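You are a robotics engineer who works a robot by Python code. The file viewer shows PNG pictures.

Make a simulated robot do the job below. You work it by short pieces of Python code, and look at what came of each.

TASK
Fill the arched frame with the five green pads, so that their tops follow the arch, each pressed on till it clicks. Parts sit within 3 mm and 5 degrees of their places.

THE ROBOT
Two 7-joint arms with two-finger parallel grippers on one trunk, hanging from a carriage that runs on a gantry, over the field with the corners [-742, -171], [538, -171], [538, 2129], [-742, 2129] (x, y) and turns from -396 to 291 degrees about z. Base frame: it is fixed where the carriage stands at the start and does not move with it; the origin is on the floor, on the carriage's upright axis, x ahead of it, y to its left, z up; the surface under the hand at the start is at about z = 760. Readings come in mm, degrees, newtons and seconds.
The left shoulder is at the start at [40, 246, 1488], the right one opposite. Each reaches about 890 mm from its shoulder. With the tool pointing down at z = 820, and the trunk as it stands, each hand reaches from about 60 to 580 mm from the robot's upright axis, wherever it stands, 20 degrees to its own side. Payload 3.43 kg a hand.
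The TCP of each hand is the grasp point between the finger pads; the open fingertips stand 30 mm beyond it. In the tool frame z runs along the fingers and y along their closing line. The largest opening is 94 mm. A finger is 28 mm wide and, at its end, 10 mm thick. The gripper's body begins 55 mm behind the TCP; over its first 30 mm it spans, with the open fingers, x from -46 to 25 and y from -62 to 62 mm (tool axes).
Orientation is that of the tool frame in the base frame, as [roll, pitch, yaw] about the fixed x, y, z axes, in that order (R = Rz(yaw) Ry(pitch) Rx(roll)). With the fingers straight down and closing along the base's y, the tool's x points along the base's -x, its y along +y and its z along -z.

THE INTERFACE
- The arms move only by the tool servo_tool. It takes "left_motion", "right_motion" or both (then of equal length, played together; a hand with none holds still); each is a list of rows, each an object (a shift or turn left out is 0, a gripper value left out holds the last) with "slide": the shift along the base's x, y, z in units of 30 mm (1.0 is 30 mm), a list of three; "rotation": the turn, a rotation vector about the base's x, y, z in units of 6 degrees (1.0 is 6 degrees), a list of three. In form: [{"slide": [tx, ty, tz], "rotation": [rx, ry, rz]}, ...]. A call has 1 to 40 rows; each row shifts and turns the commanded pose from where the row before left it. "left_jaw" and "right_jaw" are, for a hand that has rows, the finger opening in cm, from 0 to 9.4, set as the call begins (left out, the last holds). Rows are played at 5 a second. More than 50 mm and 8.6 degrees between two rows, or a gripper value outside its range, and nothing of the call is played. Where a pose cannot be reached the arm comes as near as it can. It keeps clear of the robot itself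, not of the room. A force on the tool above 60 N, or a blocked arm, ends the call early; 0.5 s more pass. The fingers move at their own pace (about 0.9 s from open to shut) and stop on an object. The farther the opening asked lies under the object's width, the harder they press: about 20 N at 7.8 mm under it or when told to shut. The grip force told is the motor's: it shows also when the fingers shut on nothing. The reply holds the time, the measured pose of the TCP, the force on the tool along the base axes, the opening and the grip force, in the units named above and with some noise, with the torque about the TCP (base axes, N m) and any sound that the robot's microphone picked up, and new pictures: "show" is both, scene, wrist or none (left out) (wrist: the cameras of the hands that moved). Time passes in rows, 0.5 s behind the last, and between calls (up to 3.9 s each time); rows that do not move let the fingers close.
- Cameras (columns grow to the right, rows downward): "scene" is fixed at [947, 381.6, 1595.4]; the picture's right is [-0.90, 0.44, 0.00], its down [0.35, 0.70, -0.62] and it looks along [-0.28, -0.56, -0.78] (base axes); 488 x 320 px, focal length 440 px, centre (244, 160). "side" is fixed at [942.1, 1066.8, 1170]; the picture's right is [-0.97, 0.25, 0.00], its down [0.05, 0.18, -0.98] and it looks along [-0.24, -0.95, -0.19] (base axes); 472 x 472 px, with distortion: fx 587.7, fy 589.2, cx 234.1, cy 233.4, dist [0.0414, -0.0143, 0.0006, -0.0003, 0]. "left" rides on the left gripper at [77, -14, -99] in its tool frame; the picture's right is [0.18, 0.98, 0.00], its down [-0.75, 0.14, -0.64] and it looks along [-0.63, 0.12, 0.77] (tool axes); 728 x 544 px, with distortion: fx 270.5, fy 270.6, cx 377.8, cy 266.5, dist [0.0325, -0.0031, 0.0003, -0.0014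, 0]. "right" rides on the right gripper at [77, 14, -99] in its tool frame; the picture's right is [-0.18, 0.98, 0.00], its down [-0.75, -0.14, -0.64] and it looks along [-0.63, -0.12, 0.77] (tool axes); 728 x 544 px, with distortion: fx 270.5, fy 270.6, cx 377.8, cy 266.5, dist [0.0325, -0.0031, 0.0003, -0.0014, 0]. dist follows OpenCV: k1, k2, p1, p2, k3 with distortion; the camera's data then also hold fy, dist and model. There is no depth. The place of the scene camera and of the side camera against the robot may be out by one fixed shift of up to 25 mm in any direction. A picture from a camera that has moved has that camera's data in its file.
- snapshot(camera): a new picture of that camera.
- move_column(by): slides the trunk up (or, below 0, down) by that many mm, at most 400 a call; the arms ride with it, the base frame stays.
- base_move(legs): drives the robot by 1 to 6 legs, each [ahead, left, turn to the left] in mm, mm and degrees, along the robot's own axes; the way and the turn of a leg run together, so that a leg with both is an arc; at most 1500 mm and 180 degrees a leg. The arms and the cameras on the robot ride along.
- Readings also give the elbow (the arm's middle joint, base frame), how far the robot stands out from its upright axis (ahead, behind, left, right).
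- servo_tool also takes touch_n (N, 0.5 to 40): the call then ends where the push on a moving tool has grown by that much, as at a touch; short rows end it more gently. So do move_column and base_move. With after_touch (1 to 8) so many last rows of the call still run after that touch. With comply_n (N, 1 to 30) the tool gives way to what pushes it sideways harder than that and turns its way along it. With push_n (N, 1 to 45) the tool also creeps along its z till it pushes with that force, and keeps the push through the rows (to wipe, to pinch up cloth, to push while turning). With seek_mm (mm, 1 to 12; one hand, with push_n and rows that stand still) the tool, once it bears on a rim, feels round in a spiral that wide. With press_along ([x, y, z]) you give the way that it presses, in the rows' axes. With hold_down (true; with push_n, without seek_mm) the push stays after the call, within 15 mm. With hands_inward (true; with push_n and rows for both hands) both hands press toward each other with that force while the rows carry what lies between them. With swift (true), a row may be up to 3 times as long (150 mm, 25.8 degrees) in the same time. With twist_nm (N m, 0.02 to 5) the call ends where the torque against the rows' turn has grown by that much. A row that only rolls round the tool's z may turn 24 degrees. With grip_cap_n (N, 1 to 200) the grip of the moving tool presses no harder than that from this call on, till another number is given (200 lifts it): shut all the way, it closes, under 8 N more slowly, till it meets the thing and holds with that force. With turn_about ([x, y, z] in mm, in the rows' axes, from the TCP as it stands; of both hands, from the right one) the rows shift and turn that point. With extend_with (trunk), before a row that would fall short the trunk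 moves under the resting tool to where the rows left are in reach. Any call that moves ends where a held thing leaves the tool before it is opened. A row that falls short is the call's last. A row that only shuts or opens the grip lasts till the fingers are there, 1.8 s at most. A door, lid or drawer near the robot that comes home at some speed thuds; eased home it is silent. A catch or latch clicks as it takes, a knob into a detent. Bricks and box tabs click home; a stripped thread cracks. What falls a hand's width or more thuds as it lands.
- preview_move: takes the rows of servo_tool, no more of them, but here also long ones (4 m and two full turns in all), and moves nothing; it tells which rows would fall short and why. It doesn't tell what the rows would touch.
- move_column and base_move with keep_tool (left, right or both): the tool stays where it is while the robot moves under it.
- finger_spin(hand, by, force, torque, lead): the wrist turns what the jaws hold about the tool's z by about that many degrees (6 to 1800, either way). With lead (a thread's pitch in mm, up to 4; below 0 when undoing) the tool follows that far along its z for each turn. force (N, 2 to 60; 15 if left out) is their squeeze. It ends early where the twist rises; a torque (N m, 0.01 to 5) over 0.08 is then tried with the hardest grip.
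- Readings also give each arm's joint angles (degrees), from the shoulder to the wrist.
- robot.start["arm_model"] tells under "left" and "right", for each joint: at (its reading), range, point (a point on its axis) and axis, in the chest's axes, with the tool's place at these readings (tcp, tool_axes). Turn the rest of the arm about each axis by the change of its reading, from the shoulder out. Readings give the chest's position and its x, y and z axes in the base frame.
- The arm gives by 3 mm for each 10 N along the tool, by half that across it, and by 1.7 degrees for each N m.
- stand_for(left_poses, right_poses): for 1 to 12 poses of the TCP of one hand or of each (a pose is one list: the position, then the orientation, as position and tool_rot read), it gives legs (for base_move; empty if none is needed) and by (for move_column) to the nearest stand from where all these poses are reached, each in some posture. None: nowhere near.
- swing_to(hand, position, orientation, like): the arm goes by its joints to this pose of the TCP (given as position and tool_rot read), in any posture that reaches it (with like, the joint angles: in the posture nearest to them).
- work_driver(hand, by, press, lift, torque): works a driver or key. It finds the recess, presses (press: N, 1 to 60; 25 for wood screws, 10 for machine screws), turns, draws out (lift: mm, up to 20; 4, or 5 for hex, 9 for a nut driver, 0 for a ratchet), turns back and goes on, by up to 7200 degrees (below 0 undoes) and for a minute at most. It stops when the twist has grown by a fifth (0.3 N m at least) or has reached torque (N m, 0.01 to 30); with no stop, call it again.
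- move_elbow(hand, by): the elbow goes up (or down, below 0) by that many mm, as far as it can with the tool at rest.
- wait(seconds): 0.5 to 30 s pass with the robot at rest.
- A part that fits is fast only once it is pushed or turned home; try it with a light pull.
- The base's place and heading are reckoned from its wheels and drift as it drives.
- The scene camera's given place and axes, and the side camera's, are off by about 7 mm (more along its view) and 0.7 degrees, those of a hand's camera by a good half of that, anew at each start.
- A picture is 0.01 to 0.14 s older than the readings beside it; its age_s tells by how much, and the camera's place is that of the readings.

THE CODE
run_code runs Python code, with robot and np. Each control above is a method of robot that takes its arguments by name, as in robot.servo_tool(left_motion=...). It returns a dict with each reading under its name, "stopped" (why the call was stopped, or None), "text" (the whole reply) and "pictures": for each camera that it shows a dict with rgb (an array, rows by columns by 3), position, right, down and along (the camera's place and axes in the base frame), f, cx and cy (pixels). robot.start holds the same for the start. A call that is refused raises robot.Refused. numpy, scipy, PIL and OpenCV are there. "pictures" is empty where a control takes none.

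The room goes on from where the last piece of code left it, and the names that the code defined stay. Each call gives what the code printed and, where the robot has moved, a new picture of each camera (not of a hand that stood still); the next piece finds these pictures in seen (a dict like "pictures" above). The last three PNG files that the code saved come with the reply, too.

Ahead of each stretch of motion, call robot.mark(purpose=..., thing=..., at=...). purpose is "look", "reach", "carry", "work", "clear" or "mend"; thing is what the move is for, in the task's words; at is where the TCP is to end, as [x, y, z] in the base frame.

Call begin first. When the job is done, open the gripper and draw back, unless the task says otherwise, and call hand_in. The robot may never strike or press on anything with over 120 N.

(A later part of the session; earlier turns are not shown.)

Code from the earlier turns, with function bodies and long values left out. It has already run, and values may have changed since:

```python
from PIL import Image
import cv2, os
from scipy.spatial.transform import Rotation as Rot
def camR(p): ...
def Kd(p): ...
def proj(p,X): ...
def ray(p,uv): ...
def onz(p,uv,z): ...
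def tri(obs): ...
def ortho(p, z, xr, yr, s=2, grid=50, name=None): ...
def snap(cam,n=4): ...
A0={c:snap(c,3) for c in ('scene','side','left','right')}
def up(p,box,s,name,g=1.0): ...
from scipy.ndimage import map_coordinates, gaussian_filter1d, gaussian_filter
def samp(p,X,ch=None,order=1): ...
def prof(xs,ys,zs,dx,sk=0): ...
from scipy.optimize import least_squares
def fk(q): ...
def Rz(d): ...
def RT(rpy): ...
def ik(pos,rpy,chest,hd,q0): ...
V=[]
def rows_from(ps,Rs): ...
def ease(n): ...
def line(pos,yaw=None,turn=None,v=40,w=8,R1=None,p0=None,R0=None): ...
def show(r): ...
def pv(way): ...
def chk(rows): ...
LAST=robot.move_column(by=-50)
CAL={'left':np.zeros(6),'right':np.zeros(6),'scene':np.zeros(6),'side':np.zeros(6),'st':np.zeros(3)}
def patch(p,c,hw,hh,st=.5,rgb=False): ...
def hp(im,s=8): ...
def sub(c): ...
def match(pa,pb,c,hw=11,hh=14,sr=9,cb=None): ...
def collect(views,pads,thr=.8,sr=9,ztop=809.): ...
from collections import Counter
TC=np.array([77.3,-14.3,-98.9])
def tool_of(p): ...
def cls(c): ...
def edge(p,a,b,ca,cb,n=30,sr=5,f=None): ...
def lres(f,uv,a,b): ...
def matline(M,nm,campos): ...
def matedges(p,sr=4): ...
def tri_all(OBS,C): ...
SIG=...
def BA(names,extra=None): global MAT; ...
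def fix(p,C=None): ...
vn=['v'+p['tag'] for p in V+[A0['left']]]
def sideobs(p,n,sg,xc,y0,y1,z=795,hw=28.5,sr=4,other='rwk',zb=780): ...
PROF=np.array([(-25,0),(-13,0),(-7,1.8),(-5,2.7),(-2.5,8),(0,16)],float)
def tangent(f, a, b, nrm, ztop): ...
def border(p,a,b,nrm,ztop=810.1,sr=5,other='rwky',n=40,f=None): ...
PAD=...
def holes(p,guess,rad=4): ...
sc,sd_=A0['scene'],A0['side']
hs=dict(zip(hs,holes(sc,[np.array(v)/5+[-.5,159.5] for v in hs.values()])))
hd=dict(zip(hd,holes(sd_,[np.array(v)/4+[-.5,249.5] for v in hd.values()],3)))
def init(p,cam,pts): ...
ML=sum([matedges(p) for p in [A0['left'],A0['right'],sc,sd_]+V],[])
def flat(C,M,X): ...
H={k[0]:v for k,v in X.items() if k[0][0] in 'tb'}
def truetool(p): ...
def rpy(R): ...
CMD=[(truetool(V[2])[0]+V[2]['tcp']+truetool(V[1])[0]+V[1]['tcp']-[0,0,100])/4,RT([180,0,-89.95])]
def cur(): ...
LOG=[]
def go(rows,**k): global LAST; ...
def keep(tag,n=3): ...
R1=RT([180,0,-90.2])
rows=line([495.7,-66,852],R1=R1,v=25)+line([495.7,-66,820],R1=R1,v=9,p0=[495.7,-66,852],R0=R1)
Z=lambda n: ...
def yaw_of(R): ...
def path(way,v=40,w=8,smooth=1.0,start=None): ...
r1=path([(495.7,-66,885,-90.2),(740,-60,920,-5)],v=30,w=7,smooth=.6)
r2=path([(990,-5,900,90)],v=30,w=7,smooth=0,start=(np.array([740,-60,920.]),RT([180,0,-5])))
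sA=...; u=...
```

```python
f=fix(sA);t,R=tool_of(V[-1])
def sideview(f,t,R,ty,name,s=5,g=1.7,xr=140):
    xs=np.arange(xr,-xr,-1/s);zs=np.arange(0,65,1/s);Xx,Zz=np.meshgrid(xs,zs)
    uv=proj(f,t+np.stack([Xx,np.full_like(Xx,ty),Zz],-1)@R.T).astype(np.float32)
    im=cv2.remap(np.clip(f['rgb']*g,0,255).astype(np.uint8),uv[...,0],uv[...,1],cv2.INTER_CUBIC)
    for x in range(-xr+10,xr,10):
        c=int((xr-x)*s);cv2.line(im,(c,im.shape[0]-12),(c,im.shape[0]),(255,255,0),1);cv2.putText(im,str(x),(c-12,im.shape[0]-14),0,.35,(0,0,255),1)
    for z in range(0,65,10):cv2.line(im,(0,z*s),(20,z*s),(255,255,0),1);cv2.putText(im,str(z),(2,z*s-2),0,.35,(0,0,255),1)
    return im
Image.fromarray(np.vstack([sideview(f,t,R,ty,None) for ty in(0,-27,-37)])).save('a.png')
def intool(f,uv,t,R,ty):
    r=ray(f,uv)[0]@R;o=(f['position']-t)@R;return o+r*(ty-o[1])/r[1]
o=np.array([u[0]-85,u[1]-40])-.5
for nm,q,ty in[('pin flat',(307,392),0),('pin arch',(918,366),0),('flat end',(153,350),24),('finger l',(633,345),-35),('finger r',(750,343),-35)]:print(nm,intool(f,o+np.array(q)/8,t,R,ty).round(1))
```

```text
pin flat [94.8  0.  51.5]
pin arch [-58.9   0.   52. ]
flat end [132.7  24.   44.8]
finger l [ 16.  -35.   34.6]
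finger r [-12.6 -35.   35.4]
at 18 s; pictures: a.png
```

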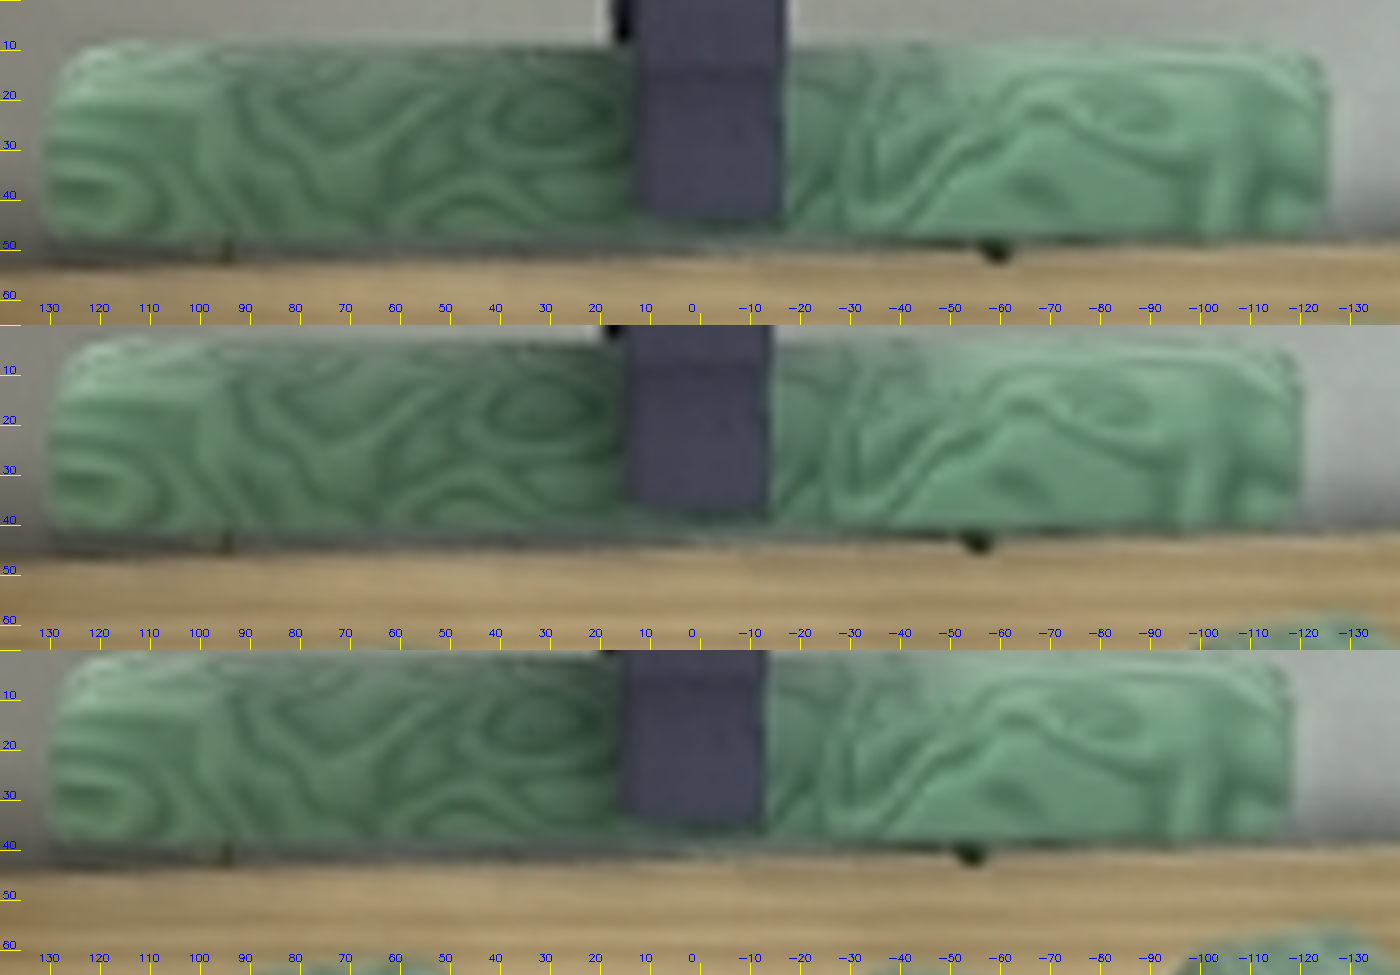

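```python
go(r2);p=keep('overA',5)
ortho(fix(p),780.3,(820,1180),(-220,120),3.,name='a.png');
```

```text
time: 21.9; left_position: [990.5, -6.0, 899.9]; left_tool_rot: [179.9, -0.1, 89.9]; left_ft_force: [0.7, 0.1, -0.3]; left_moment: [-0.01, 0.0, 0.02]; left_opening: 54.8; left_gripper_force: 20.1; left_joint angles: [-6.6, -8.3, 47.0, 104.0, -16.8, -93.6, -30.0]; left joints allow a turn about the tool's z of: [190.0, -270.0] | stopped: None
  cmd [990.  -5. 900.] [180.   0.  90.] read-cmd [ 0.5 -1.  -0.1]
  cam-tool [990.8  -6.  901.1] [179.78  -0.12  89.92] cam-cmd [ 0.8 -1.   1.1]
at 22 s; pictures: scene, left, side, a.png
```

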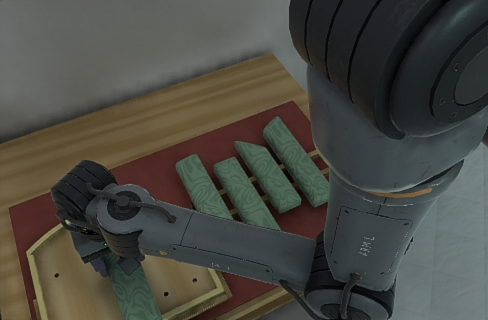

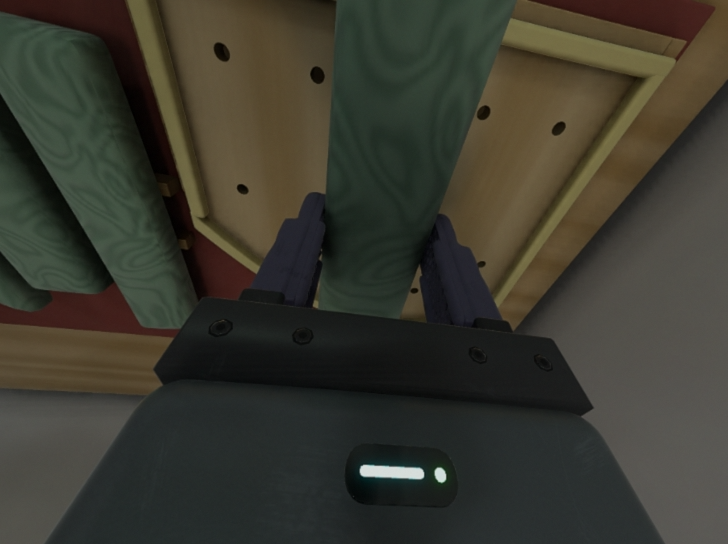

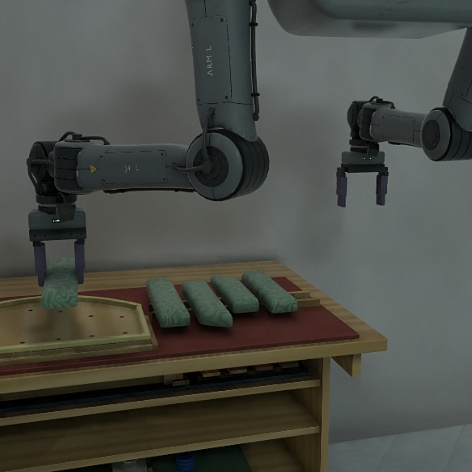

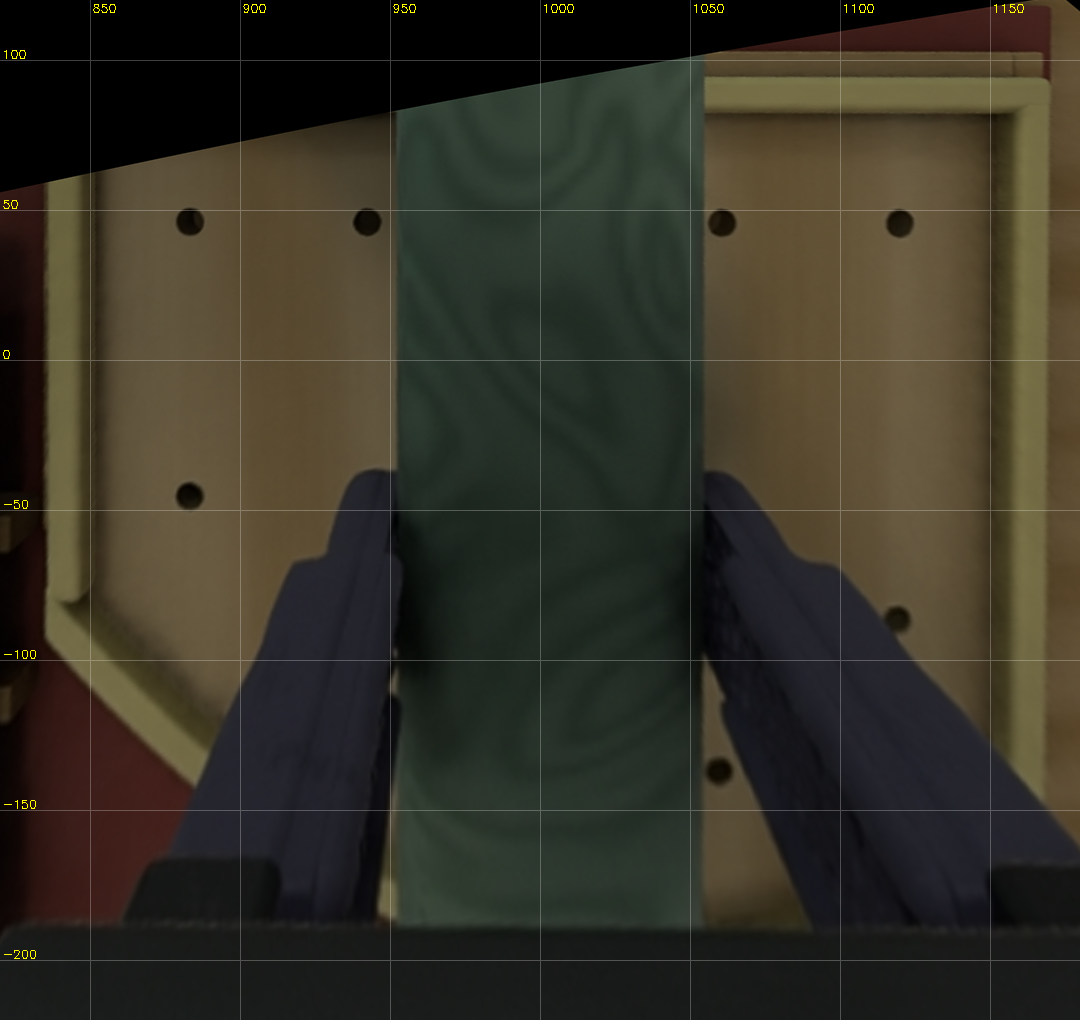

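```python
def findhole(p,c,f=None,sr=6,rad=4.5):
    f=f or fix(p);st=.25;hw=sr+8
    im=patch(f,c,hw,hw,st);g=im.mean(2)
    yy,xx=np.mgrid[-26:27,-26:27]*st;T=(np.hypot(xx,yy)>rad).astype(np.float32)
    s=sub(cv2.matchTemplate(g.astype(np.float32),T,cv2.TM_CCOEFF_NORMED))
    if s is None or s[1]<.7:return None
    c0=(s[0]+26);P=[]
    for a in np.radians(np.arange(0,360,10)):
        d=np.array([np.cos(a),np.sin(a)]);rr=np.arange(2.5,7.01,.125);q=c0+rr[:,None]*d/st
        v=map_coordinates(g,[q[:,1],q[:,0]],order=1);col=im[int(round(q[-1,1])),int(round(q[-1,0]))]
        if not(col[0]>1.05*col[1] and col[1]>1.15*col[2]) or v[-1]<1.8*v[0]:continue
        h=(v[:4].mean()+v[-5:].mean())/2;i=np.argmax(v>h)
        if i==0:continue
        P.append((c0*st-hw)+d*(rr[i-1]+.125*(h-v[i-1])/(v[i]-v[i-1])))
    if len(P)<22:return None
    P=np.array(P);s=least_squares(lambda x:np.hypot(*(P-x[:2]).T)-x[2],np.r_[c0*st-hw,rad],loss='soft_l1',f_scale=.2)
    return proj(f,np.array(c)+np.r_[s.x[:2],0]),s.x[2],len(P)
H['b4']=np.array([1061.5,48,780.3]);H['b5']=np.array([1120,48,780.3]);H['t5']=np.array([1119.8,-83.3,780.3])
def holeobs(p,names=None):
    o=[]
    for k in names or H:
        h=findhole(p,H[k])
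        if h:o.append((p,(k,),h[0]));print(k,round(h[1],2),h[2],end='; ')
    print();return o
byt=lambda t:[p for p in V if p['tag']==t][-1]
def addview(p):
    n='v'+p['tag']
    if n not in vn:
        vn.append(n);CAL[n]=np.zeros(6);SIG[n]=[1,1,1,.15,.15,.15]
for t in('atA','midA','overA'):addview(byt(t))
HO=[(p,(k,),h[k]) for p,h in((sc,hs),(sd_,hd)) for k in h]+holeobs(byt('overA'))
base=[A0['left'],A0['right'],sc]+V[:3]
O1,_=collect(base+[byt('atA')],'A',ztop=811.,sr=6,thr=.75)
O2,_=collect(base+[byt(t) for t in('atA','midA','overA')],'BCDE',ztop=811.,sr=6,thr=.75)
def multi(O):
    c=Counter(o[1] for o in O);return [o for o in O if c[o[1]]>1]
OBS=multi(O1+O2+HO);print(Counter(o[0]['tag'] for o in OBS))
ML+=matedges(byt('midA'))
def extra(C,M,X):
    o=[flat(C,M,X)]
    for p in V:
        v=C.get('v'+p['tag'])
        if v is not None:
            t,R=p.setdefault('tl',tool_of(p));o.append((p['position']+v[:3]-Rot.from_rotvec(np.radians(v[3:])).as_matrix()@R@TC-p['tcp'])/.8)
    return np.concatenate(o)
X=BA(['left','right','st','scene','side']+vn,extra)
H={k[0]:v for k,v in X.items() if k[0][0] in 'tb'}
for k,v in sorted(H.items()):print(k,v.round(1))
for n in 'ABCDE':print(n,np.round([v[2] for k,v in X.items() if k[0]==n],1))
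```

```text
t1 4.47 36; t4 4.41 29; b1 4.6 36; b2 4.58 36; b4 4.58 29; b5 4.57 36; t5 4.39 24; 
Counter({'0scene': 60, '0left': 40, '0right': 38, 'aboveA': 31, 'aboveA2': 29, 'overA': 15, 'atA': 13, 'stand': 12, 'midA': 9, '0side': 8})
left [ 0.21  0.   -2.77  0.08 -0.19 -0.04] [0.46 0.47 0.58 0.09 0.1  0.09]
right [-0.55 -3.98 -4.6   0.13 -0.53 -0.03] [1.31 1.35 1.1  0.09 0.15 0.15]
st [0.02 1.36 0.01] [1.36 1.27 0.16]
scene [ 3.56  9.4   7.44  1.02 -0.09 -0.72] [1.83 1.73 1.37 0.1  0.11 0.08]
side [-0.23  9.16 -2.3   0.36 -0.12 -0.27] [3.67 1.94 2.87 0.09 0.18 0.07]
vstand [ 0.12 -0.32  0.55  0.08  0.02 -0.07] [0.5  0.53 0.44 0.12 0.1  0.08]
vaboveA [-0.52 -0.04  0.73 -0.07 -0.05  0.1 ] [0.48 0.51 0.4  0.11 0.09 0.07]
vaboveA2 [ 0.34  0.23 -0.2  -0.02  0.01 -0.03] [0.43 0.45 0.37 0.11 0.09 0.07]
v0left [0.42 0.01 0.59 0.06 0.03 0.03] [1.1  0.95 0.59 0.11 0.1  0.14]
vatA [-0.09 -0.86 -0.91  0.04 -0.11 -0.  ] [0.43 0.45 0.41 0.13 0.11 0.08]
vmidA [ 0.3  -0.22 -1.29 -0.11  0.14  0.01] [0.55 0.56 0.41 0.1  0.13 0.08]
voverA [-0.27  0.43 -1.03 -0.01 -0.02 -0.01] [0.59 0.63 0.49 0.11 0.1  0.09]
mat [ 459.94 1180.13 -298.03  122.96  765.21   -0.05  758.86] [0.42 1.17 0.58 0.54 0.88 0.1  1.05]
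[('0right', 0.09), ('0left', 0.19), ('0scene', 0.1), ('aboveA2', 0.1), ('aboveA', 0.07), ('atA', 0.13), ('stand', 0.12), ('midA', 0.15), ('overA', 0.22), ('0side', 0.07), ('0leftx0', 0.13), ('0lefty0', 0.09), ('0lefty1', 0.15), ('0rightx0', 0.13), ('0righty0', 0.23), ('0scenex0', 0.06), ('0scenex1', 0.05), ('0sceney0', 0.12), ('0sceney1', 0.14), ('0sidex0', 0.09), ('0sidey0', 0.17), ('0sidey1', 0.17), ('standx0', 0.06), ('standy0', 0.19), ('midAy0', 0.11), ('midAy1', 0.08)] [[1.6, 0.8], [1.8, -0.1], [-0.6, -0.0], [-0.4, -0.1], [2.2, 1.5], [-0.0, 0.7], [-0.3, 0.1]]
b1 [884.2  47.5 783.2]
b2 [942.2  47.5 783.2]
b3 [1000.2   47.4  783.5]
b4 [1058.4   47.2  783.2]
t1 [884.  -42.5 783.2]
t2 [942.  -62.9 783. ]
t3 [1000.2 -107.9  783.2]
t4 [1058.  -133.4  782.6]
t5 [1116.2  -83.1  783.1]
A [812.8 812.7 812.8 812.7 812.9 812.8 812.7 812.6 812.6 812.7 812.7 813.  813.  812.9]
B [812.8 812.7 812.7 812.7 812.6 812.6 812.4 813.1 812.8 812.8 812.8 812.7 812.7 812.7]
C [812.4 812.4 812.4 812.6 812.6 812.6 812.6 812.6 812.5 812.5]
D [812.3 812.4 812.4 812.6 812.4 812.4 812.5 812.5]
E [813.  812.9 812.7 812.7 812.9 812.7 812.7]
at 22 s; pictures: none, as the robot has not moved
```

```python
ZT=float(np.median([v[2] for k,v in X.items() if k[0] in 'ABCDE']))
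for n,x,yf,ys,m in[('A',495.8,-195,63,-.23),('B',570,18,-227,.45),('C',644,-2.5,-192,-.95),('D',718,-173,60,-.58),('E',792,42,-219,.08)]:PAD[n].update(x=x,yf=yf,ys=ys,m=m)
def padgeom(n,views,upd=True):
    d=PAD[n];ya,yb=sorted([d['yf'],d['ys']]);res={}
    for sg in(-1,1):
        o=[border(p,(d['x']+sg*28.4,ya+30),(d['x']+sg*28.4,yb-30),(sg,0),ZT,sr=4,other='rwk') for p in views]
        res[sg]=[(q['tag'],q['tn'],round(d['x']+sg*(28.4+q['off']),1),round(-sg*q['deg'],2)) for q in o if q and -.35<q['tn']<.5]
    o=[border(p,(d['x']-15,d['yf']),(d['x']+15,d['yf']),(0,d['s']),ZT) for p in views]
    res['f']=[(q['tag'],q['tn'],round(d['yf']+d['s']*q['off'],1)) for q in o if q]
    m=d['m'];nr=-d['s']*np.array([-m,1])/np.hypot(m,1)
    o=[border(p,(d['x']-13,d['ys']-13*m),(d['x']+13,d['ys']+13*m),nr,ZT) for p in views]
    res['s']=[(q['tag'],q['tn'],round(float(d['ys']+q['off']/nr[1]),1)) for q in o if q]
    for k,v in res.items():print(n,k,v)
hv=[A0['left'],A0['right']]+V[:4]
padgeom('A',hv)
for n in 'BCDE':padgeom(n,hv+[byt('midA'),byt('overA')])
def surf(dx):return np.interp(28.4-np.abs(dx),PROF[1:,1],PROF[1:,0])
def align(fr,Pw,fc,P1,x0=None,prior=(20,20,20,2,5,5)):
    """Pw: grid of pad points as seen in fr; P1: their guessed places for fc. gives rigid correction (t, rotvec deg) about the mean of P1"""
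    def tex(f,P,s):
        im=f.setdefault('lg',np.log(f['rgb'].astype(float).mean(2)+4));a=np.nan_to_num(samp(f,P,im),nan=4.)
        return gaussian_filter(a,s)-gaussian_filter(a,s+3.5)
    c=P1.reshape(-1,3).mean(0);x=np.zeros(6) if x0 is None else np.array(x0,float)
    T=lambda x,P:(P-c)@Rot.from_rotvec(np.radians(x[3:])).as_matrix().T+c+x[:3]
    for s in(2.,.8):
        a=tex(fr,Pw,s);a/=a.std()
        def f(x):
            b=tex(fc,T(x,P1),s);return np.r_[(b/b.std()-a)[2:-2,2:-2].ravel()/2,x/prior]
        x=least_squares(f,x+1e-3,diff_step=None,x_scale=1,loss='soft_l1',f_scale=.3,max_nfev=30).x
    b=tex(fc,T(x,P1),s)
    return x,float(np.corrcoef(a.ravel(),b.ravel())[0,1]),lambda P:T(x,np.array(P,float))
def inhand(n,ref,p):
    d=PAD[n];t0,R0=truetool(ref);t1,R1=truetool(p)
    dx,dy=np.meshgrid(np.arange(-21,21.1,1.),np.arange(-50,75.1,1.))
    Pw=np.stack([d['x']+dx,t0[1]+np.sign(R0[1,0])*dy,ZT+surf(dx)],-1)
    mv=lambda P:((np.array(P,float)-t0)@R0)@R1.T+t1
    x,cc,T=align(fix(ref),Pw,fix(p),mv(Pw))
    ym=(d['yf']+d['ys'])/2;k=-np.tan(np.radians(d.get('yaw',0)))
    pts=np.array([[d['x']+k*(y-ym),y,z] for y,z in[(d['yf'],ZT-30),(d['ys'],ZT-30),(d['yf'],ZT),(d['ys'],ZT)]])
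    q=(T(mv(pts))-t1)@R1
    print('inhand',n,x.round(2),round(cc,2),'\n',q.round(1));return q
PAD['A']['yaw']=-.2
qa=inhand('A',byt('atA'),byt('gripA'));qa=inhand('A',byt('atA'),byt('overA'))
f=fix(byt('overA'))
Image.fromarray(np.clip(np.vstack([ortho(f,z,(1040,1170),(35,100),9,grid=10) for z in(783.2,793.2)])*1.7,0,255).astype(np.uint8)).save('a.png')
```

```text
A -1 [('0left', -0.12, 467.6, -0.0), ('0right', -0.0, 468.5, -0.25), ('aboveA', 0.17, 468.1, -0.27), ('aboveA2', 0.21, 468.2, -0.27), ('atA', 0.33, 468.3, -0.26)]
A 1 [('0left', 0.28, 524.4, -0.04), ('0right', 0.18, 524.6, -0.08), ('aboveA', 0.05, 524.4, -0.19), ('aboveA2', 0.06, 524.5, -0.19), ('atA', 0.12, 524.5, -0.18)]
A f [('0left', 0.94, -194.6), ('0right', -0.09, -195.7), ('stand', 0.14, -195.3)]
A s [('0left', -0.12, 61.5), ('aboveA', 0.76, 60.8), ('aboveA2', 0.95, 60.4)]
B -1 [('0left', -0.34, 541.6, -0.05), ('0right', -0.23, 542.0, -0.1), ('stand', 0.29, 542.0, -0.22), ('aboveA', -0.12, 541.9, -0.2), ('aboveA2', -0.14, 542.0, -0.2), ('atA', -0.27, 542.0, -0.32)]
B 1 [('0right', 0.4, 598.7, -0.03), ('stand', -0.12, 598.7, -0.14), ('aboveA', 0.34, 598.5, -0.15), ('aboveA2', 0.42, 598.5, -0.16)]
B f [('0left', -0.31, 17.0), ('0right', 0.74, 16.4)]
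B s [('0left', 1.11, -226.5), ('0right', 0.13, -227.7), ('stand', 0.13, -227.2)]
C -1 [('stand', 0.07, 616.1, 0.07)]
C 1 [('stand', 0.1, 672.8, -0.35)]
C f [('0right', 0.68, -3.7), ('aboveA', 0.54, -3.5), ('aboveA2', 0.67, -3.7), ('atA', 1.15, -4.3)]
C s [('0left', 0.23, -191.4), ('stand', 0.08, -191.6), ('midA', 1.0, -189.9)]
D -1 []
D 1 [('midA', -0.34, 746.8, -0.12)]
D f [('0left', 0.87, -172.2), ('0right', -0.16, -173.9), ('stand', 0.07, -173.0), ('midA', 0.54, -172.7), ('overA', 1.21, -171.7)]
D s [('0left', 0.27, 59.9), ('0right', 1.14, 59.3), ('aboveA', 1.08, 59.0), ('aboveA2', 1.34, 59.7), ('midA', 0.21, 59.4)]
E -1 [('midA', 0.26, 763.9, -0.08)]
E 1 [('midA', -0.01, 820.2, -0.06)]
E f [('0left', -0.23, 41.5), ('0right', 0.82, 40.9), ('aboveA', 0.72, 41.0), ('aboveA2', 0.89, 40.7), ('midA', 0.43, 41.1), ('overA', -0.15, 41.5)]
E s [('0left', 1.09, -218.1), ('0right', 0.06, -218.8), ('stand', 0.25, -219.0), ('midA', 0.73, -218.3), ('overA', 1.36, -218.0)]
inhand A [-0.56  0.22 -0.1  -0.09 -0.31 -0.16] 0.96 
 [[ 129.2   -0.    37.9]
 [-128.8    0.7   38.1]
 [ 129.2   -0.     7.9]
 [-128.8    0.7    8.1]]
inhand A [-0.11  0.35 -0.45 -0.6  -0.85 -0.32] 0.82 
 [[ 129.4    0.2   39.7]
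 [-128.6    0.3   36.7]
 [ 129.7   -0.4    9.7]
 [-128.3   -0.4    6.7]]
at 22 s; pictures: a.png
```

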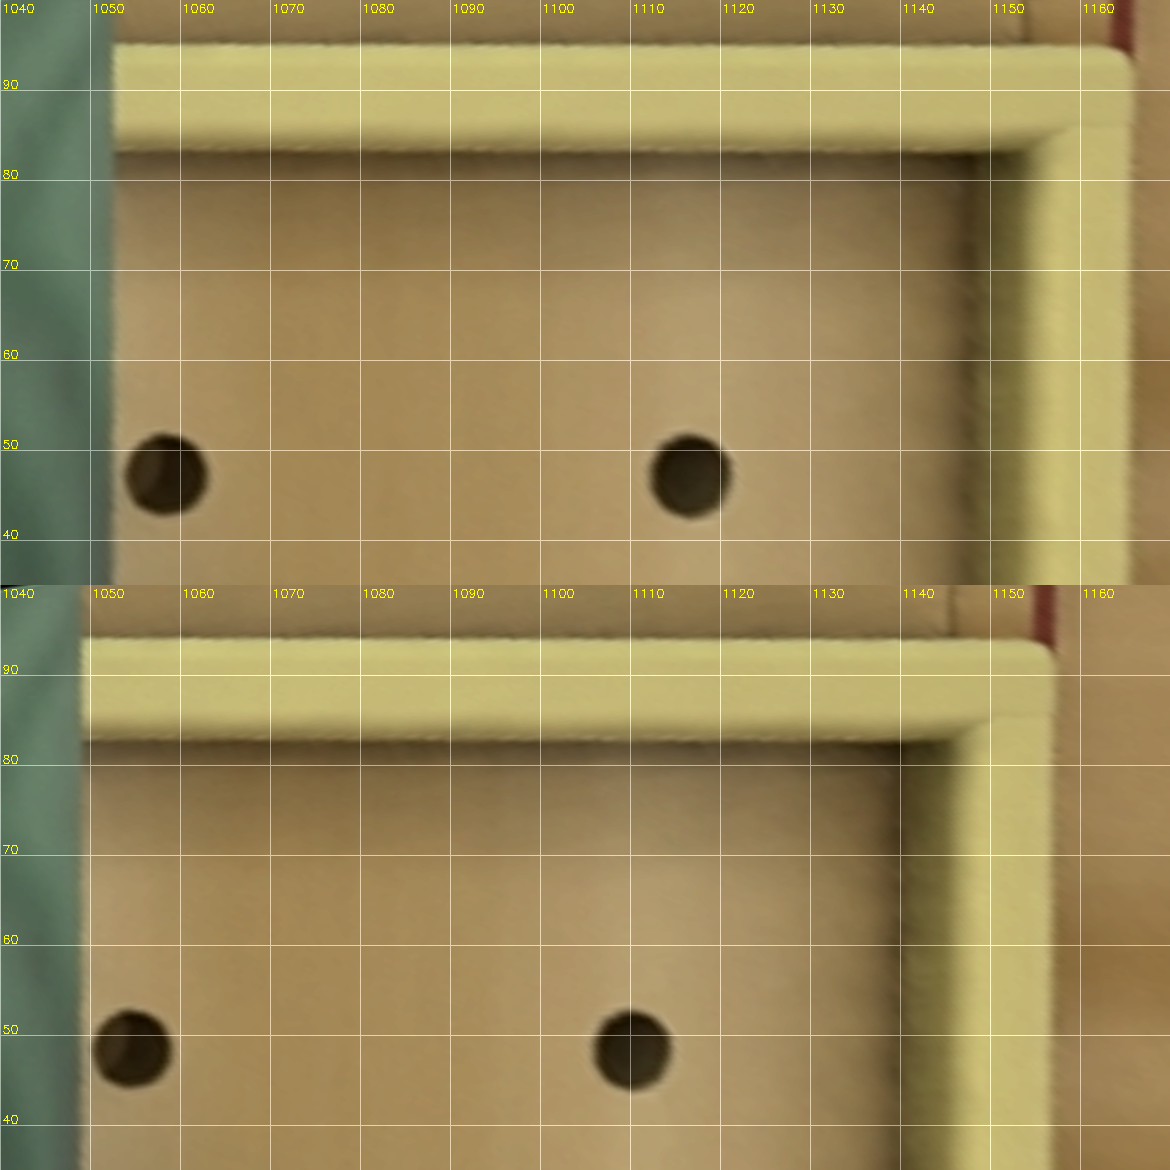

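```python
PAD['A'].update(x=496.35,yf=-195.4,ys=61.2);PAD['B'].update(x=570.3,yf=16.9,ys=-227.4,yaw=-.15);PAD['C'].update(x=644.4,yf=-3.3,ys=-191.5,yaw=-.15)
PAD['D'].update(x=718.4,yf=-173.3,ys=59.7,yaw=-.12);PAD['E'].update(x=792.1,yf=41.4,ys=-219.,yaw=-.1)
t,R=truetool(byt('overA'));print(t,rpy(R))
CMD[0]=(CMD[0]+t)/2
go(path([(1000.5,-48.1,856,89.9),(1000.5,-48.1,838,89.9)],v=16,smooth=.5))
p=keep('hovA')
def locate(p,pads='',names=None):
    """pose correction of one view from the holes"""
    n='v'+p['tag'];CAL[n]=np.zeros(6);o=holeobs(p,names)
    def f(x):
        C=dict(CAL);C[n]=x;q=fix(p,C)
        return np.r_[np.concatenate([(proj(q,H[k[0]])-uv)/.3 for _,k,uv in o]),x/[1.5,1.5,1.5,.12,.12,.12]]
    s=least_squares(f,np.zeros(6));CAL[n]=s.x;t,R=truetool(p)
    print('located',t.round(1),rpy(R),s.x.round(2),np.abs(s.fun[:-6]).max().round(1));return t,R
H['b5']=np.array([1116.4,47.1,783.2])
t,R=locate(p);qa=inhand('A',byt('atA'),p);print((t+qa@R.T).round(1))
```

```text
[990.52403674  -5.60834338 900.09201427] [179.76  -0.1   89.91]
time: 23.7; left_position: [1002.1, -47.7, 838.3]; left_tool_rot: [179.8, 0.0, 89.7]; left_ft_force: [-0.3, -0.6, 0.1]; left_moment: [0.0, -0.02, 0.02]; left_opening: 54.8; left_gripper_force: 19.8; left_joint angles: [-3.2, -0.5, 40.6, 86.7, -13.9, -83.8, -26.0]; left joints allow a turn about the tool's z of: [250.0, -350.0] | stopped: None
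  cmd [1000.5  -48.1  838. ] [180.    0.   89.9] read-cmd [1.6 0.4 0.3]
  cam-tool [999.9 -48.2 839.6] [179.77  -0.06  89.81] cam-cmd [-0.6 -0.1  1.6]
t1 4.49 36; t2 4.49 34; t5 4.51 36; b4 4.59 36; b5 4.56 36; 
located [1001.3  -48.2  838.6] [179.79  -0.05  89.75] [ 1.45  0.11 -0.94 -0.01  0.02 -0.06] 0.5
inhand A [-0.06  0.25 -0.69 -0.74 -1.   -0.33] 0.81 
 [[ 129.6   -0.2   40.2]
 [-127.    -0.2   36.6]
 [ 130.    -0.9   10.2]
 [-126.6   -0.9    6.7]]
[[1001.8   81.5  798.6]
 [1000.7 -175.1  801.9]
 [1001.    81.8  828.5]
 [ 999.8 -174.7  831.9]]
at 24 s; pictures: scene, left, side
```

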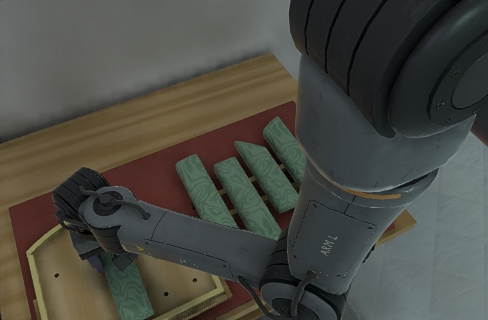

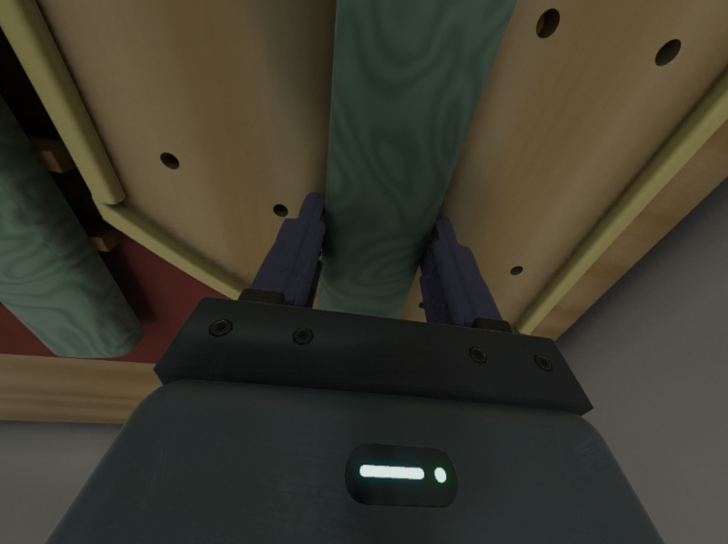

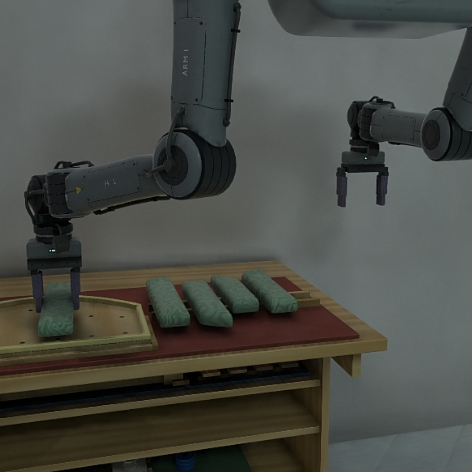

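```python
def rel(d,rot=(0,0,0),n=1):return [{'slide':(np.array(d,float)/30/n).tolist(),'rotation':(np.array(rot,float)/6/n).tolist()} for _ in range(n)]
go(rel([-.9,0,-3],[0,0,.15])+rel([0,0,-15],n=10),touch_n=3)
p=keep('setA');t,R=locate(p);qa=inhand('A',byt('atA'),p);print((t+qa@R.T).round(1))
```

```text
time: 26.6; left_position: [1000.1, -48.1, 821.2]; left_tool_rot: [-179.9, -0.2, 89.8]; left_ft_force: [1.2, 0.1, -1.9]; left_moment: [0.13, 0.0, 0.05]; left_opening: 54.8; left_gripper_force: 19.7; left_joint angles: [-3.1, 0.2, 40.0, 83.4, -13.6, -80.9, -25.9]; left joints allow a turn about the tool's z of: [250.0, -350.0]; heard: snap; stopped in row 11 (left hand): the force on the tool changed by as much as was asked; the commanded pose now lies on the row's line, as far along as the tool got | stopped: stopped in row 11 (left hand): the force on the tool changed by as much as was asked; the commanded pose now lies on the row's line, as far along as the tool got
  cmd [999.6 -48.1 820. ] [-180.      0.     90.05] read-cmd [0.5 0.  1.2]
  cam-tool [999.  -46.5 821.2] [-179.88   -0.1    89.9 ] cam-cmd [-1.1  1.6  0. ]
t1 4.5 36; t2 4.49 24; t5 4.48 36; b4 4.56 36; b5 4.55 31; 
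located [1000.3  -47.2  820.9] [-179.92   -0.06   89.77] [ 1.47 -0.69 -0.45 -0.04 -0.04 -0.14] 0.6
inhand A [-0.1   0.4  -0.49 -0.69 -1.02 -0.31] 0.8 
 [[ 129.8   -0.2   39.9]
 [-126.8   -0.2   36.6]
 [ 130.2   -0.9    9.9]
 [-126.4   -0.9    6.6]]
[[1000.6   82.6  781.1]
 [ 999.6 -174.   784.2]
 [ 999.9   82.9  811.1]
 [ 998.9 -173.7  814.2]]
at 27 s; pictures: scene, left, side
```

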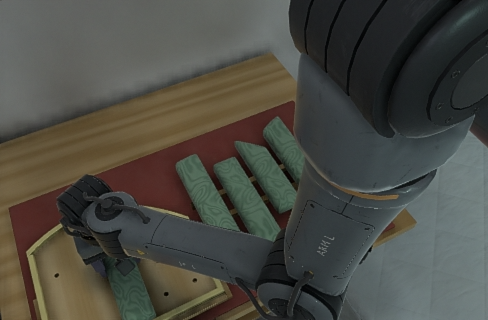

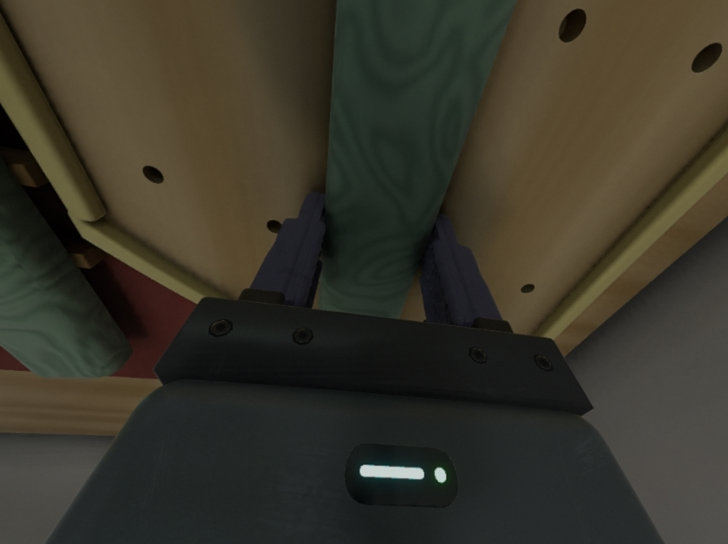

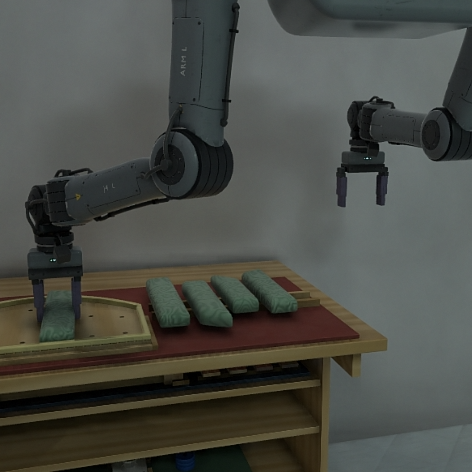

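```python
robot.mark(purpose="work",thing="first green pad: press on till it clicks",at=[1000,-48,818])
CMD[0]=np.array([999.6,-48.1,821.0]);CMD[1]=RT([180,0,90.05])
go(rel([0,0,-5],n=4),touch_n=20)
p=keep('prA');t,R=locate(p);qa=inhand('A',byt('atA'),p);print((t+qa@R.T).round(1))
```

```text
time: 27.7; left_position: [1000.1, -48.2, 821.2]; left_tool_rot: [-180.0, -0.3, 89.8]; left_ft_force: [-1.6, 3.3, 11.6]; left_moment: [0.2, 0.03, 0.1]; left_opening: 54.8; left_gripper_force: 19.9; left_joint angles: [-3.1, 0.3, 39.8, 83.2, -13.5, -80.9, -25.8]; left joints allow a turn about the tool's z of: [250.0, -350.0] | stopped: None
  cmd [999.6 -48.1 816. ] [180.     0.    90.05] read-cmd [ 0.5 -0.1  5.2]
  cam-tool [999.  -46.5 821.2] [-179.92   -0.2    89.92] cam-cmd [-0.6  1.6  5.2]
t1 4.5 36; t2 4.48 24; t5 4.47 36; b4 4.56 36; b5 4.54 33; 
located [1000.3  -47.3  820.8] [-179.95   -0.15   89.78] [ 1.51 -0.69 -0.44 -0.05 -0.02 -0.14] 0.6
inhand A [-0.1   0.36 -0.62 -0.8  -1.11 -0.35] 0.81 
 [[ 129.7   -0.1   40.2]
 [-126.9   -0.2   36.4]
 [ 130.1   -0.8   10.2]
 [-126.5   -1.     6.4]]
[[1000.7   82.5  781. ]
 [ 999.6 -174.1  784.1]
 [1000.    82.9  810.9]
 [ 998.8 -173.7  814.1]]
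at 28 s; pictures: scene, side
```

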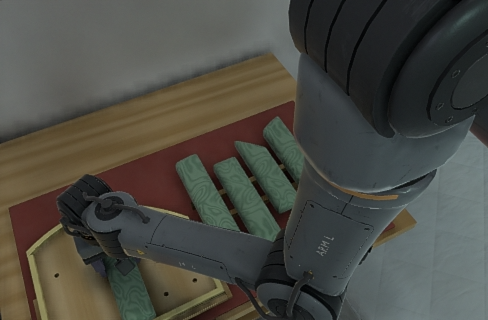

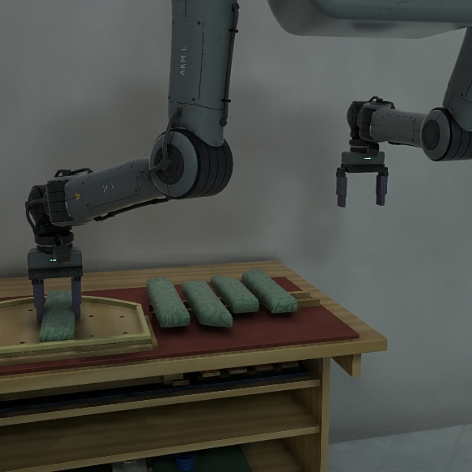

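```python
robot.mark(purpose="work",thing="first green pad: light pull to check it",at=[1000,-48,824])
go(rel([0,0,8],n=4),touch_n=22)
p=keep('puA');t,R=locate(p);qa=inhand('A',byt('atA'),p);print((t+qa@R.T).round(1))
for q,x,ya,yb in[(byt('atA'),496.35,-145,-90),(byt('prA'),1000.2,-25,30),(p,1000.2,-25,30)]:
    print([border(q,(x+sg*28.25,ya),(x+sg*28.25,yb),(sg,0),ZT,sr=4,other='rwky') for sg in(-1,1)])
s1=snap('side',8);up(s1,(0,270,140,370),9,'a.png',1.7)
```

```text
time: 28.9; left_position: [1000.0, -47.5, 825.0]; left_tool_rot: [179.8, -0.1, 89.8]; left_ft_force: [1.0, 0.9, -1.1]; left_moment: [0.0, 0.0, -0.02]; left_opening: 54.8; left_gripper_force: 20.1; left_joint angles: [-3.5, 0.0, 39.8, 84.4, -13.5, -81.4, -25.6]; left joints allow a turn about the tool's z of: [250.0, -350.0]; heard: pop | stopped: None
  cmd [999.6 -48.1 824. ] [180.     0.    90.05] read-cmd [0.4 0.6 1. ]
  cam-tool [999.4 -47.3 825.5] [179.82  -0.04  89.82] cam-cmd [-0.2  0.8  1.5]
t1 4.54 36; t2 4.49 26; t5 4.5 36; b4 4.57 33; b5 4.57 36; 
located [1000.7  -47.8  824.6] [179.75   0.    89.74] [ 1.35 -0.43 -0.96 -0.05 -0.07 -0.09] 0.7
inhand A [-0.06  0.38 -0.6  -0.83 -0.88 -0.34] 0.82 
 [[ 129.7   -0.2   40.3]
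 [-126.9   -0.3   36.3]
 [ 130.1   -0.8   10.3]
 [-126.4   -0.9    6.4]]
[[1001.3   81.9  784.3]
 [1000.  -174.7  788.3]
 [1000.5   82.3  814.3]
 [ 999.3 -174.2  818.3]]
[{'tag': 'atA', 'tn': 0.33, 'off': 0.0, 'deg': -0.25, 'n': 40, 'sd': 0.01}, {'tag': 'atA', 'tn': 0.13, 'off': -0.3, 'deg': 0.24, 'n': 40, 'sd': 0.03}]
[{'tag': 'prA', 'tn': 0.12, 'off': -0.1, 'deg': -0.14, 'n': 40, 'sd': 0.03}, {'tag': 'prA', 'tn': 0.34, 'off': -0.1, 'deg': 0.1, 'n': 39, 'sd': 0.03}]
[{'tag': 'puA', 'tn': 0.11, 'off': -0.3, 'deg': -0.22, 'n': 40, 'sd': 0.04}, {'tag': 'puA', 'tn': 0.33, 'off': 1.7, 'deg': 0.02, 'n': 28, 'sd': 0.04}]
at 29 s; pictures: scene, left, side, a.png
```

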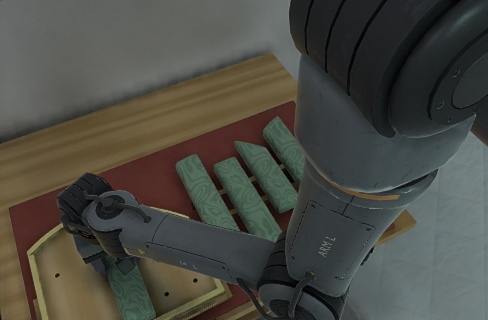

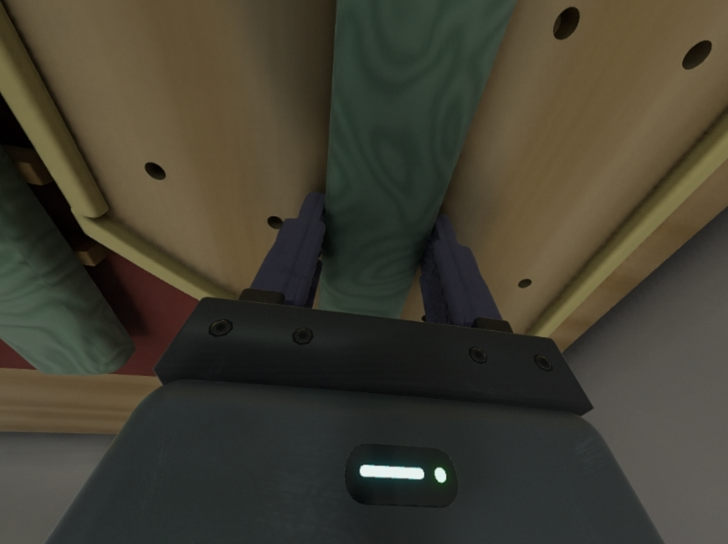

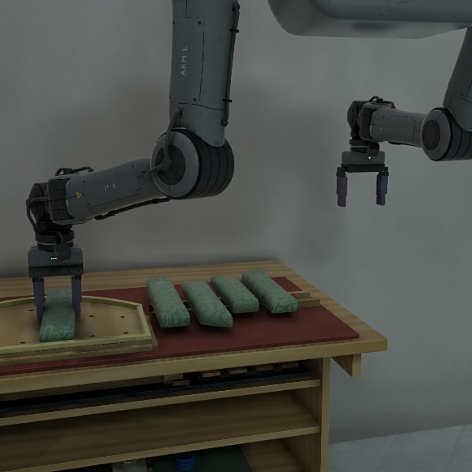

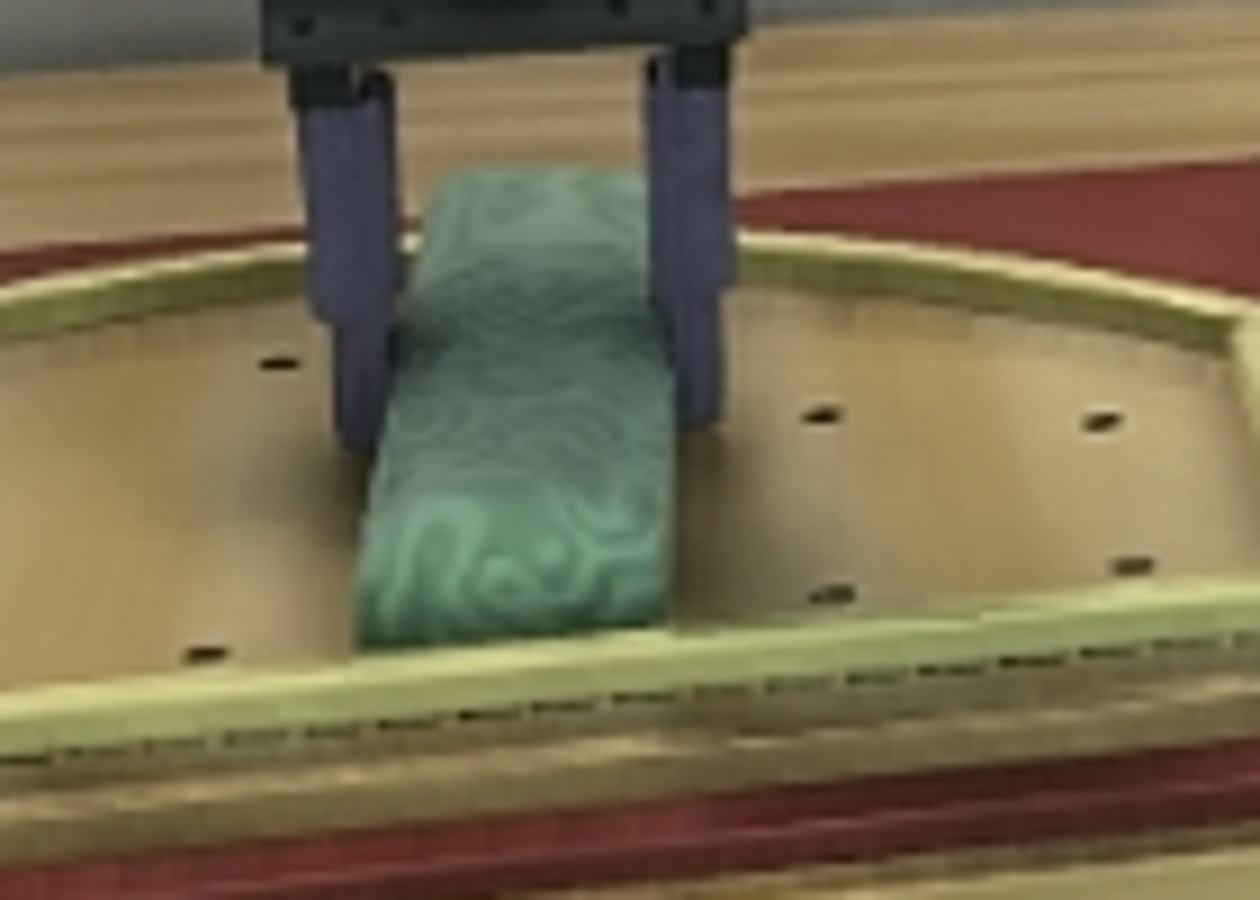

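```python
robot.mark(purpose="mend",thing="first green pad: lift clear and press home again",at=[1000,-48,818])
go(rel([0,0,9],n=2)+rel([0,0,-8],n=2)+rel([0,0,-11],n=7),touch_n=30)
p=keep('prA2');t,R=locate(p)
print([border(p,(1000.2+sg*28.25,-25),(1000.2+sg*28.25,30),(sg,0),ZT,sr=4,other='rwky') for sg in(-1,1)])
```

```text
time: 31.5; left_position: [999.3, -45.9, 821.3]; left_tool_rot: [-180.0, -0.3, 89.8]; left_ft_force: [-5.1, 6.1, 17.5]; left_moment: [0.19, 0.03, 0.04]; left_opening: 54.8; left_gripper_force: 19.4; left_joint angles: [-3.3, 0.2, 39.6, 83.4, -13.5, -81.0, -25.6]; left joints allow a turn about the tool's z of: [250.0, -350.0]; heard: snap | stopped: None
  cmd [999.6 -48.1 814. ] [180.     0.    90.05] read-cmd [-0.3  2.2  7.3]
  cam-tool [1000.1  -46.2  821.2] [179.98  -0.28  89.91] cam-cmd [0.5 1.9 7.2]
t1 4.49 36; t2 4.49 24; t5 4.46 36; b4 4.58 36; b5 4.55 33; 
located [1000.3  -47.3  820.8] [179.99  -0.23  89.8 ] [ 0.36 -0.98 -0.46 -0.05  0.01 -0.11] 0.6
[{'tag': 'prA2', 'tn': 0.11, 'off': -0.1, 'deg': -0.12, 'n': 39, 'sd': 0.04}, {'tag': 'prA2', 'tn': 0.34, 'off': -0.1, 'deg': 0.13, 'n': 40, 'sd': 0.02}]
at 31 s; pictures: scene, left, side
```

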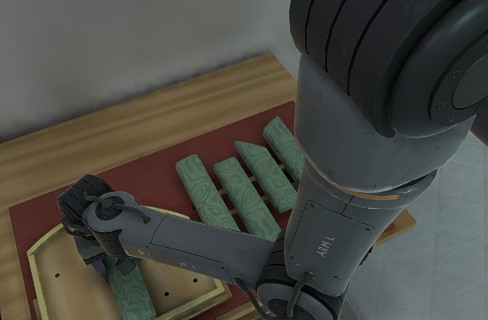

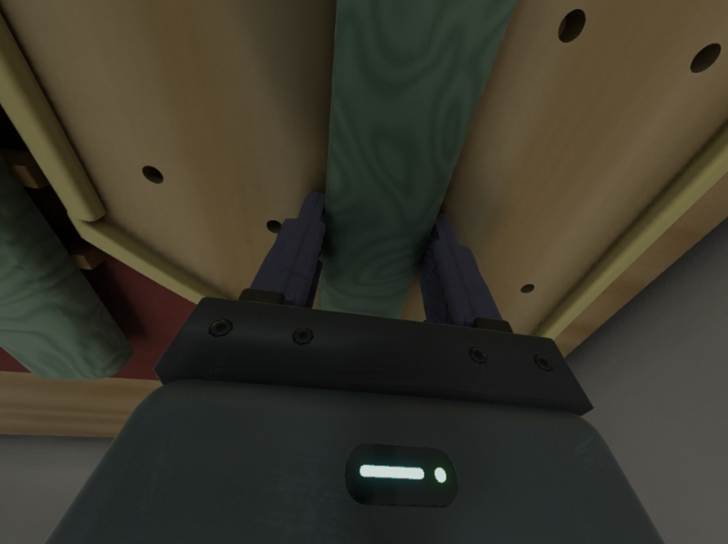

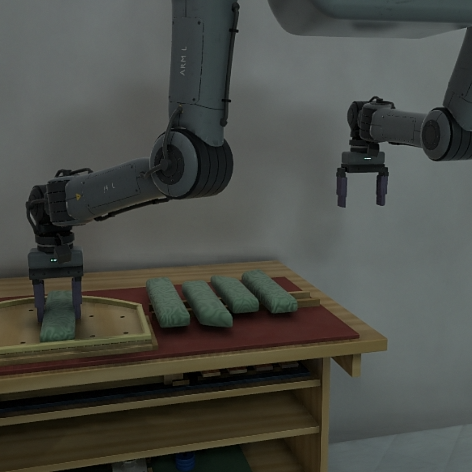

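```python
robot.mark(purpose="work",thing="first green pad: light pull to check it",at=[1000,-48,821])
go(rel([0,.4,6],n=2)+rel([0,0,1.2])+Z(2))
p=keep('puA2');t,R=locate(p)
```

```text
time: 32.5; left_position: [999.3, -45.9, 821.3]; left_tool_rot: [-180.0, -0.3, 89.8]; left_ft_force: [-0.9, 2.1, -1.4]; left_mean force: [0.04, 1.93, -1.58]; left_moment: [0.09, 0.06, 0.23]; left_opening: 54.8; left_gripper_force: 19.5; left_joint angles: [-3.3, 0.3, 39.7, 83.4, -13.5, -81.1, -25.6]; left joints allow a turn about the tool's z of: [250.0, -350.0] | stopped: None
  cmd [999.6 -47.7 821.2] [180.     0.    90.05] read-cmd [-0.3  1.8  0.1]
  cam-tool [1000.   -46.2  821.2] [179.95  -0.29  89.89] cam-cmd [0.4 1.5 0. ]
t1 4.5 36; t2 4.5 23; t5 4.45 36; b4 4.58 36; b5 4.54 35; 
located [1000.3  -47.3  820.8] [179.96  -0.24  89.81] [ 0.36 -0.99 -0.44 -0.04  0.01 -0.09] 0.5
at 33 s; pictures: scene, side
```

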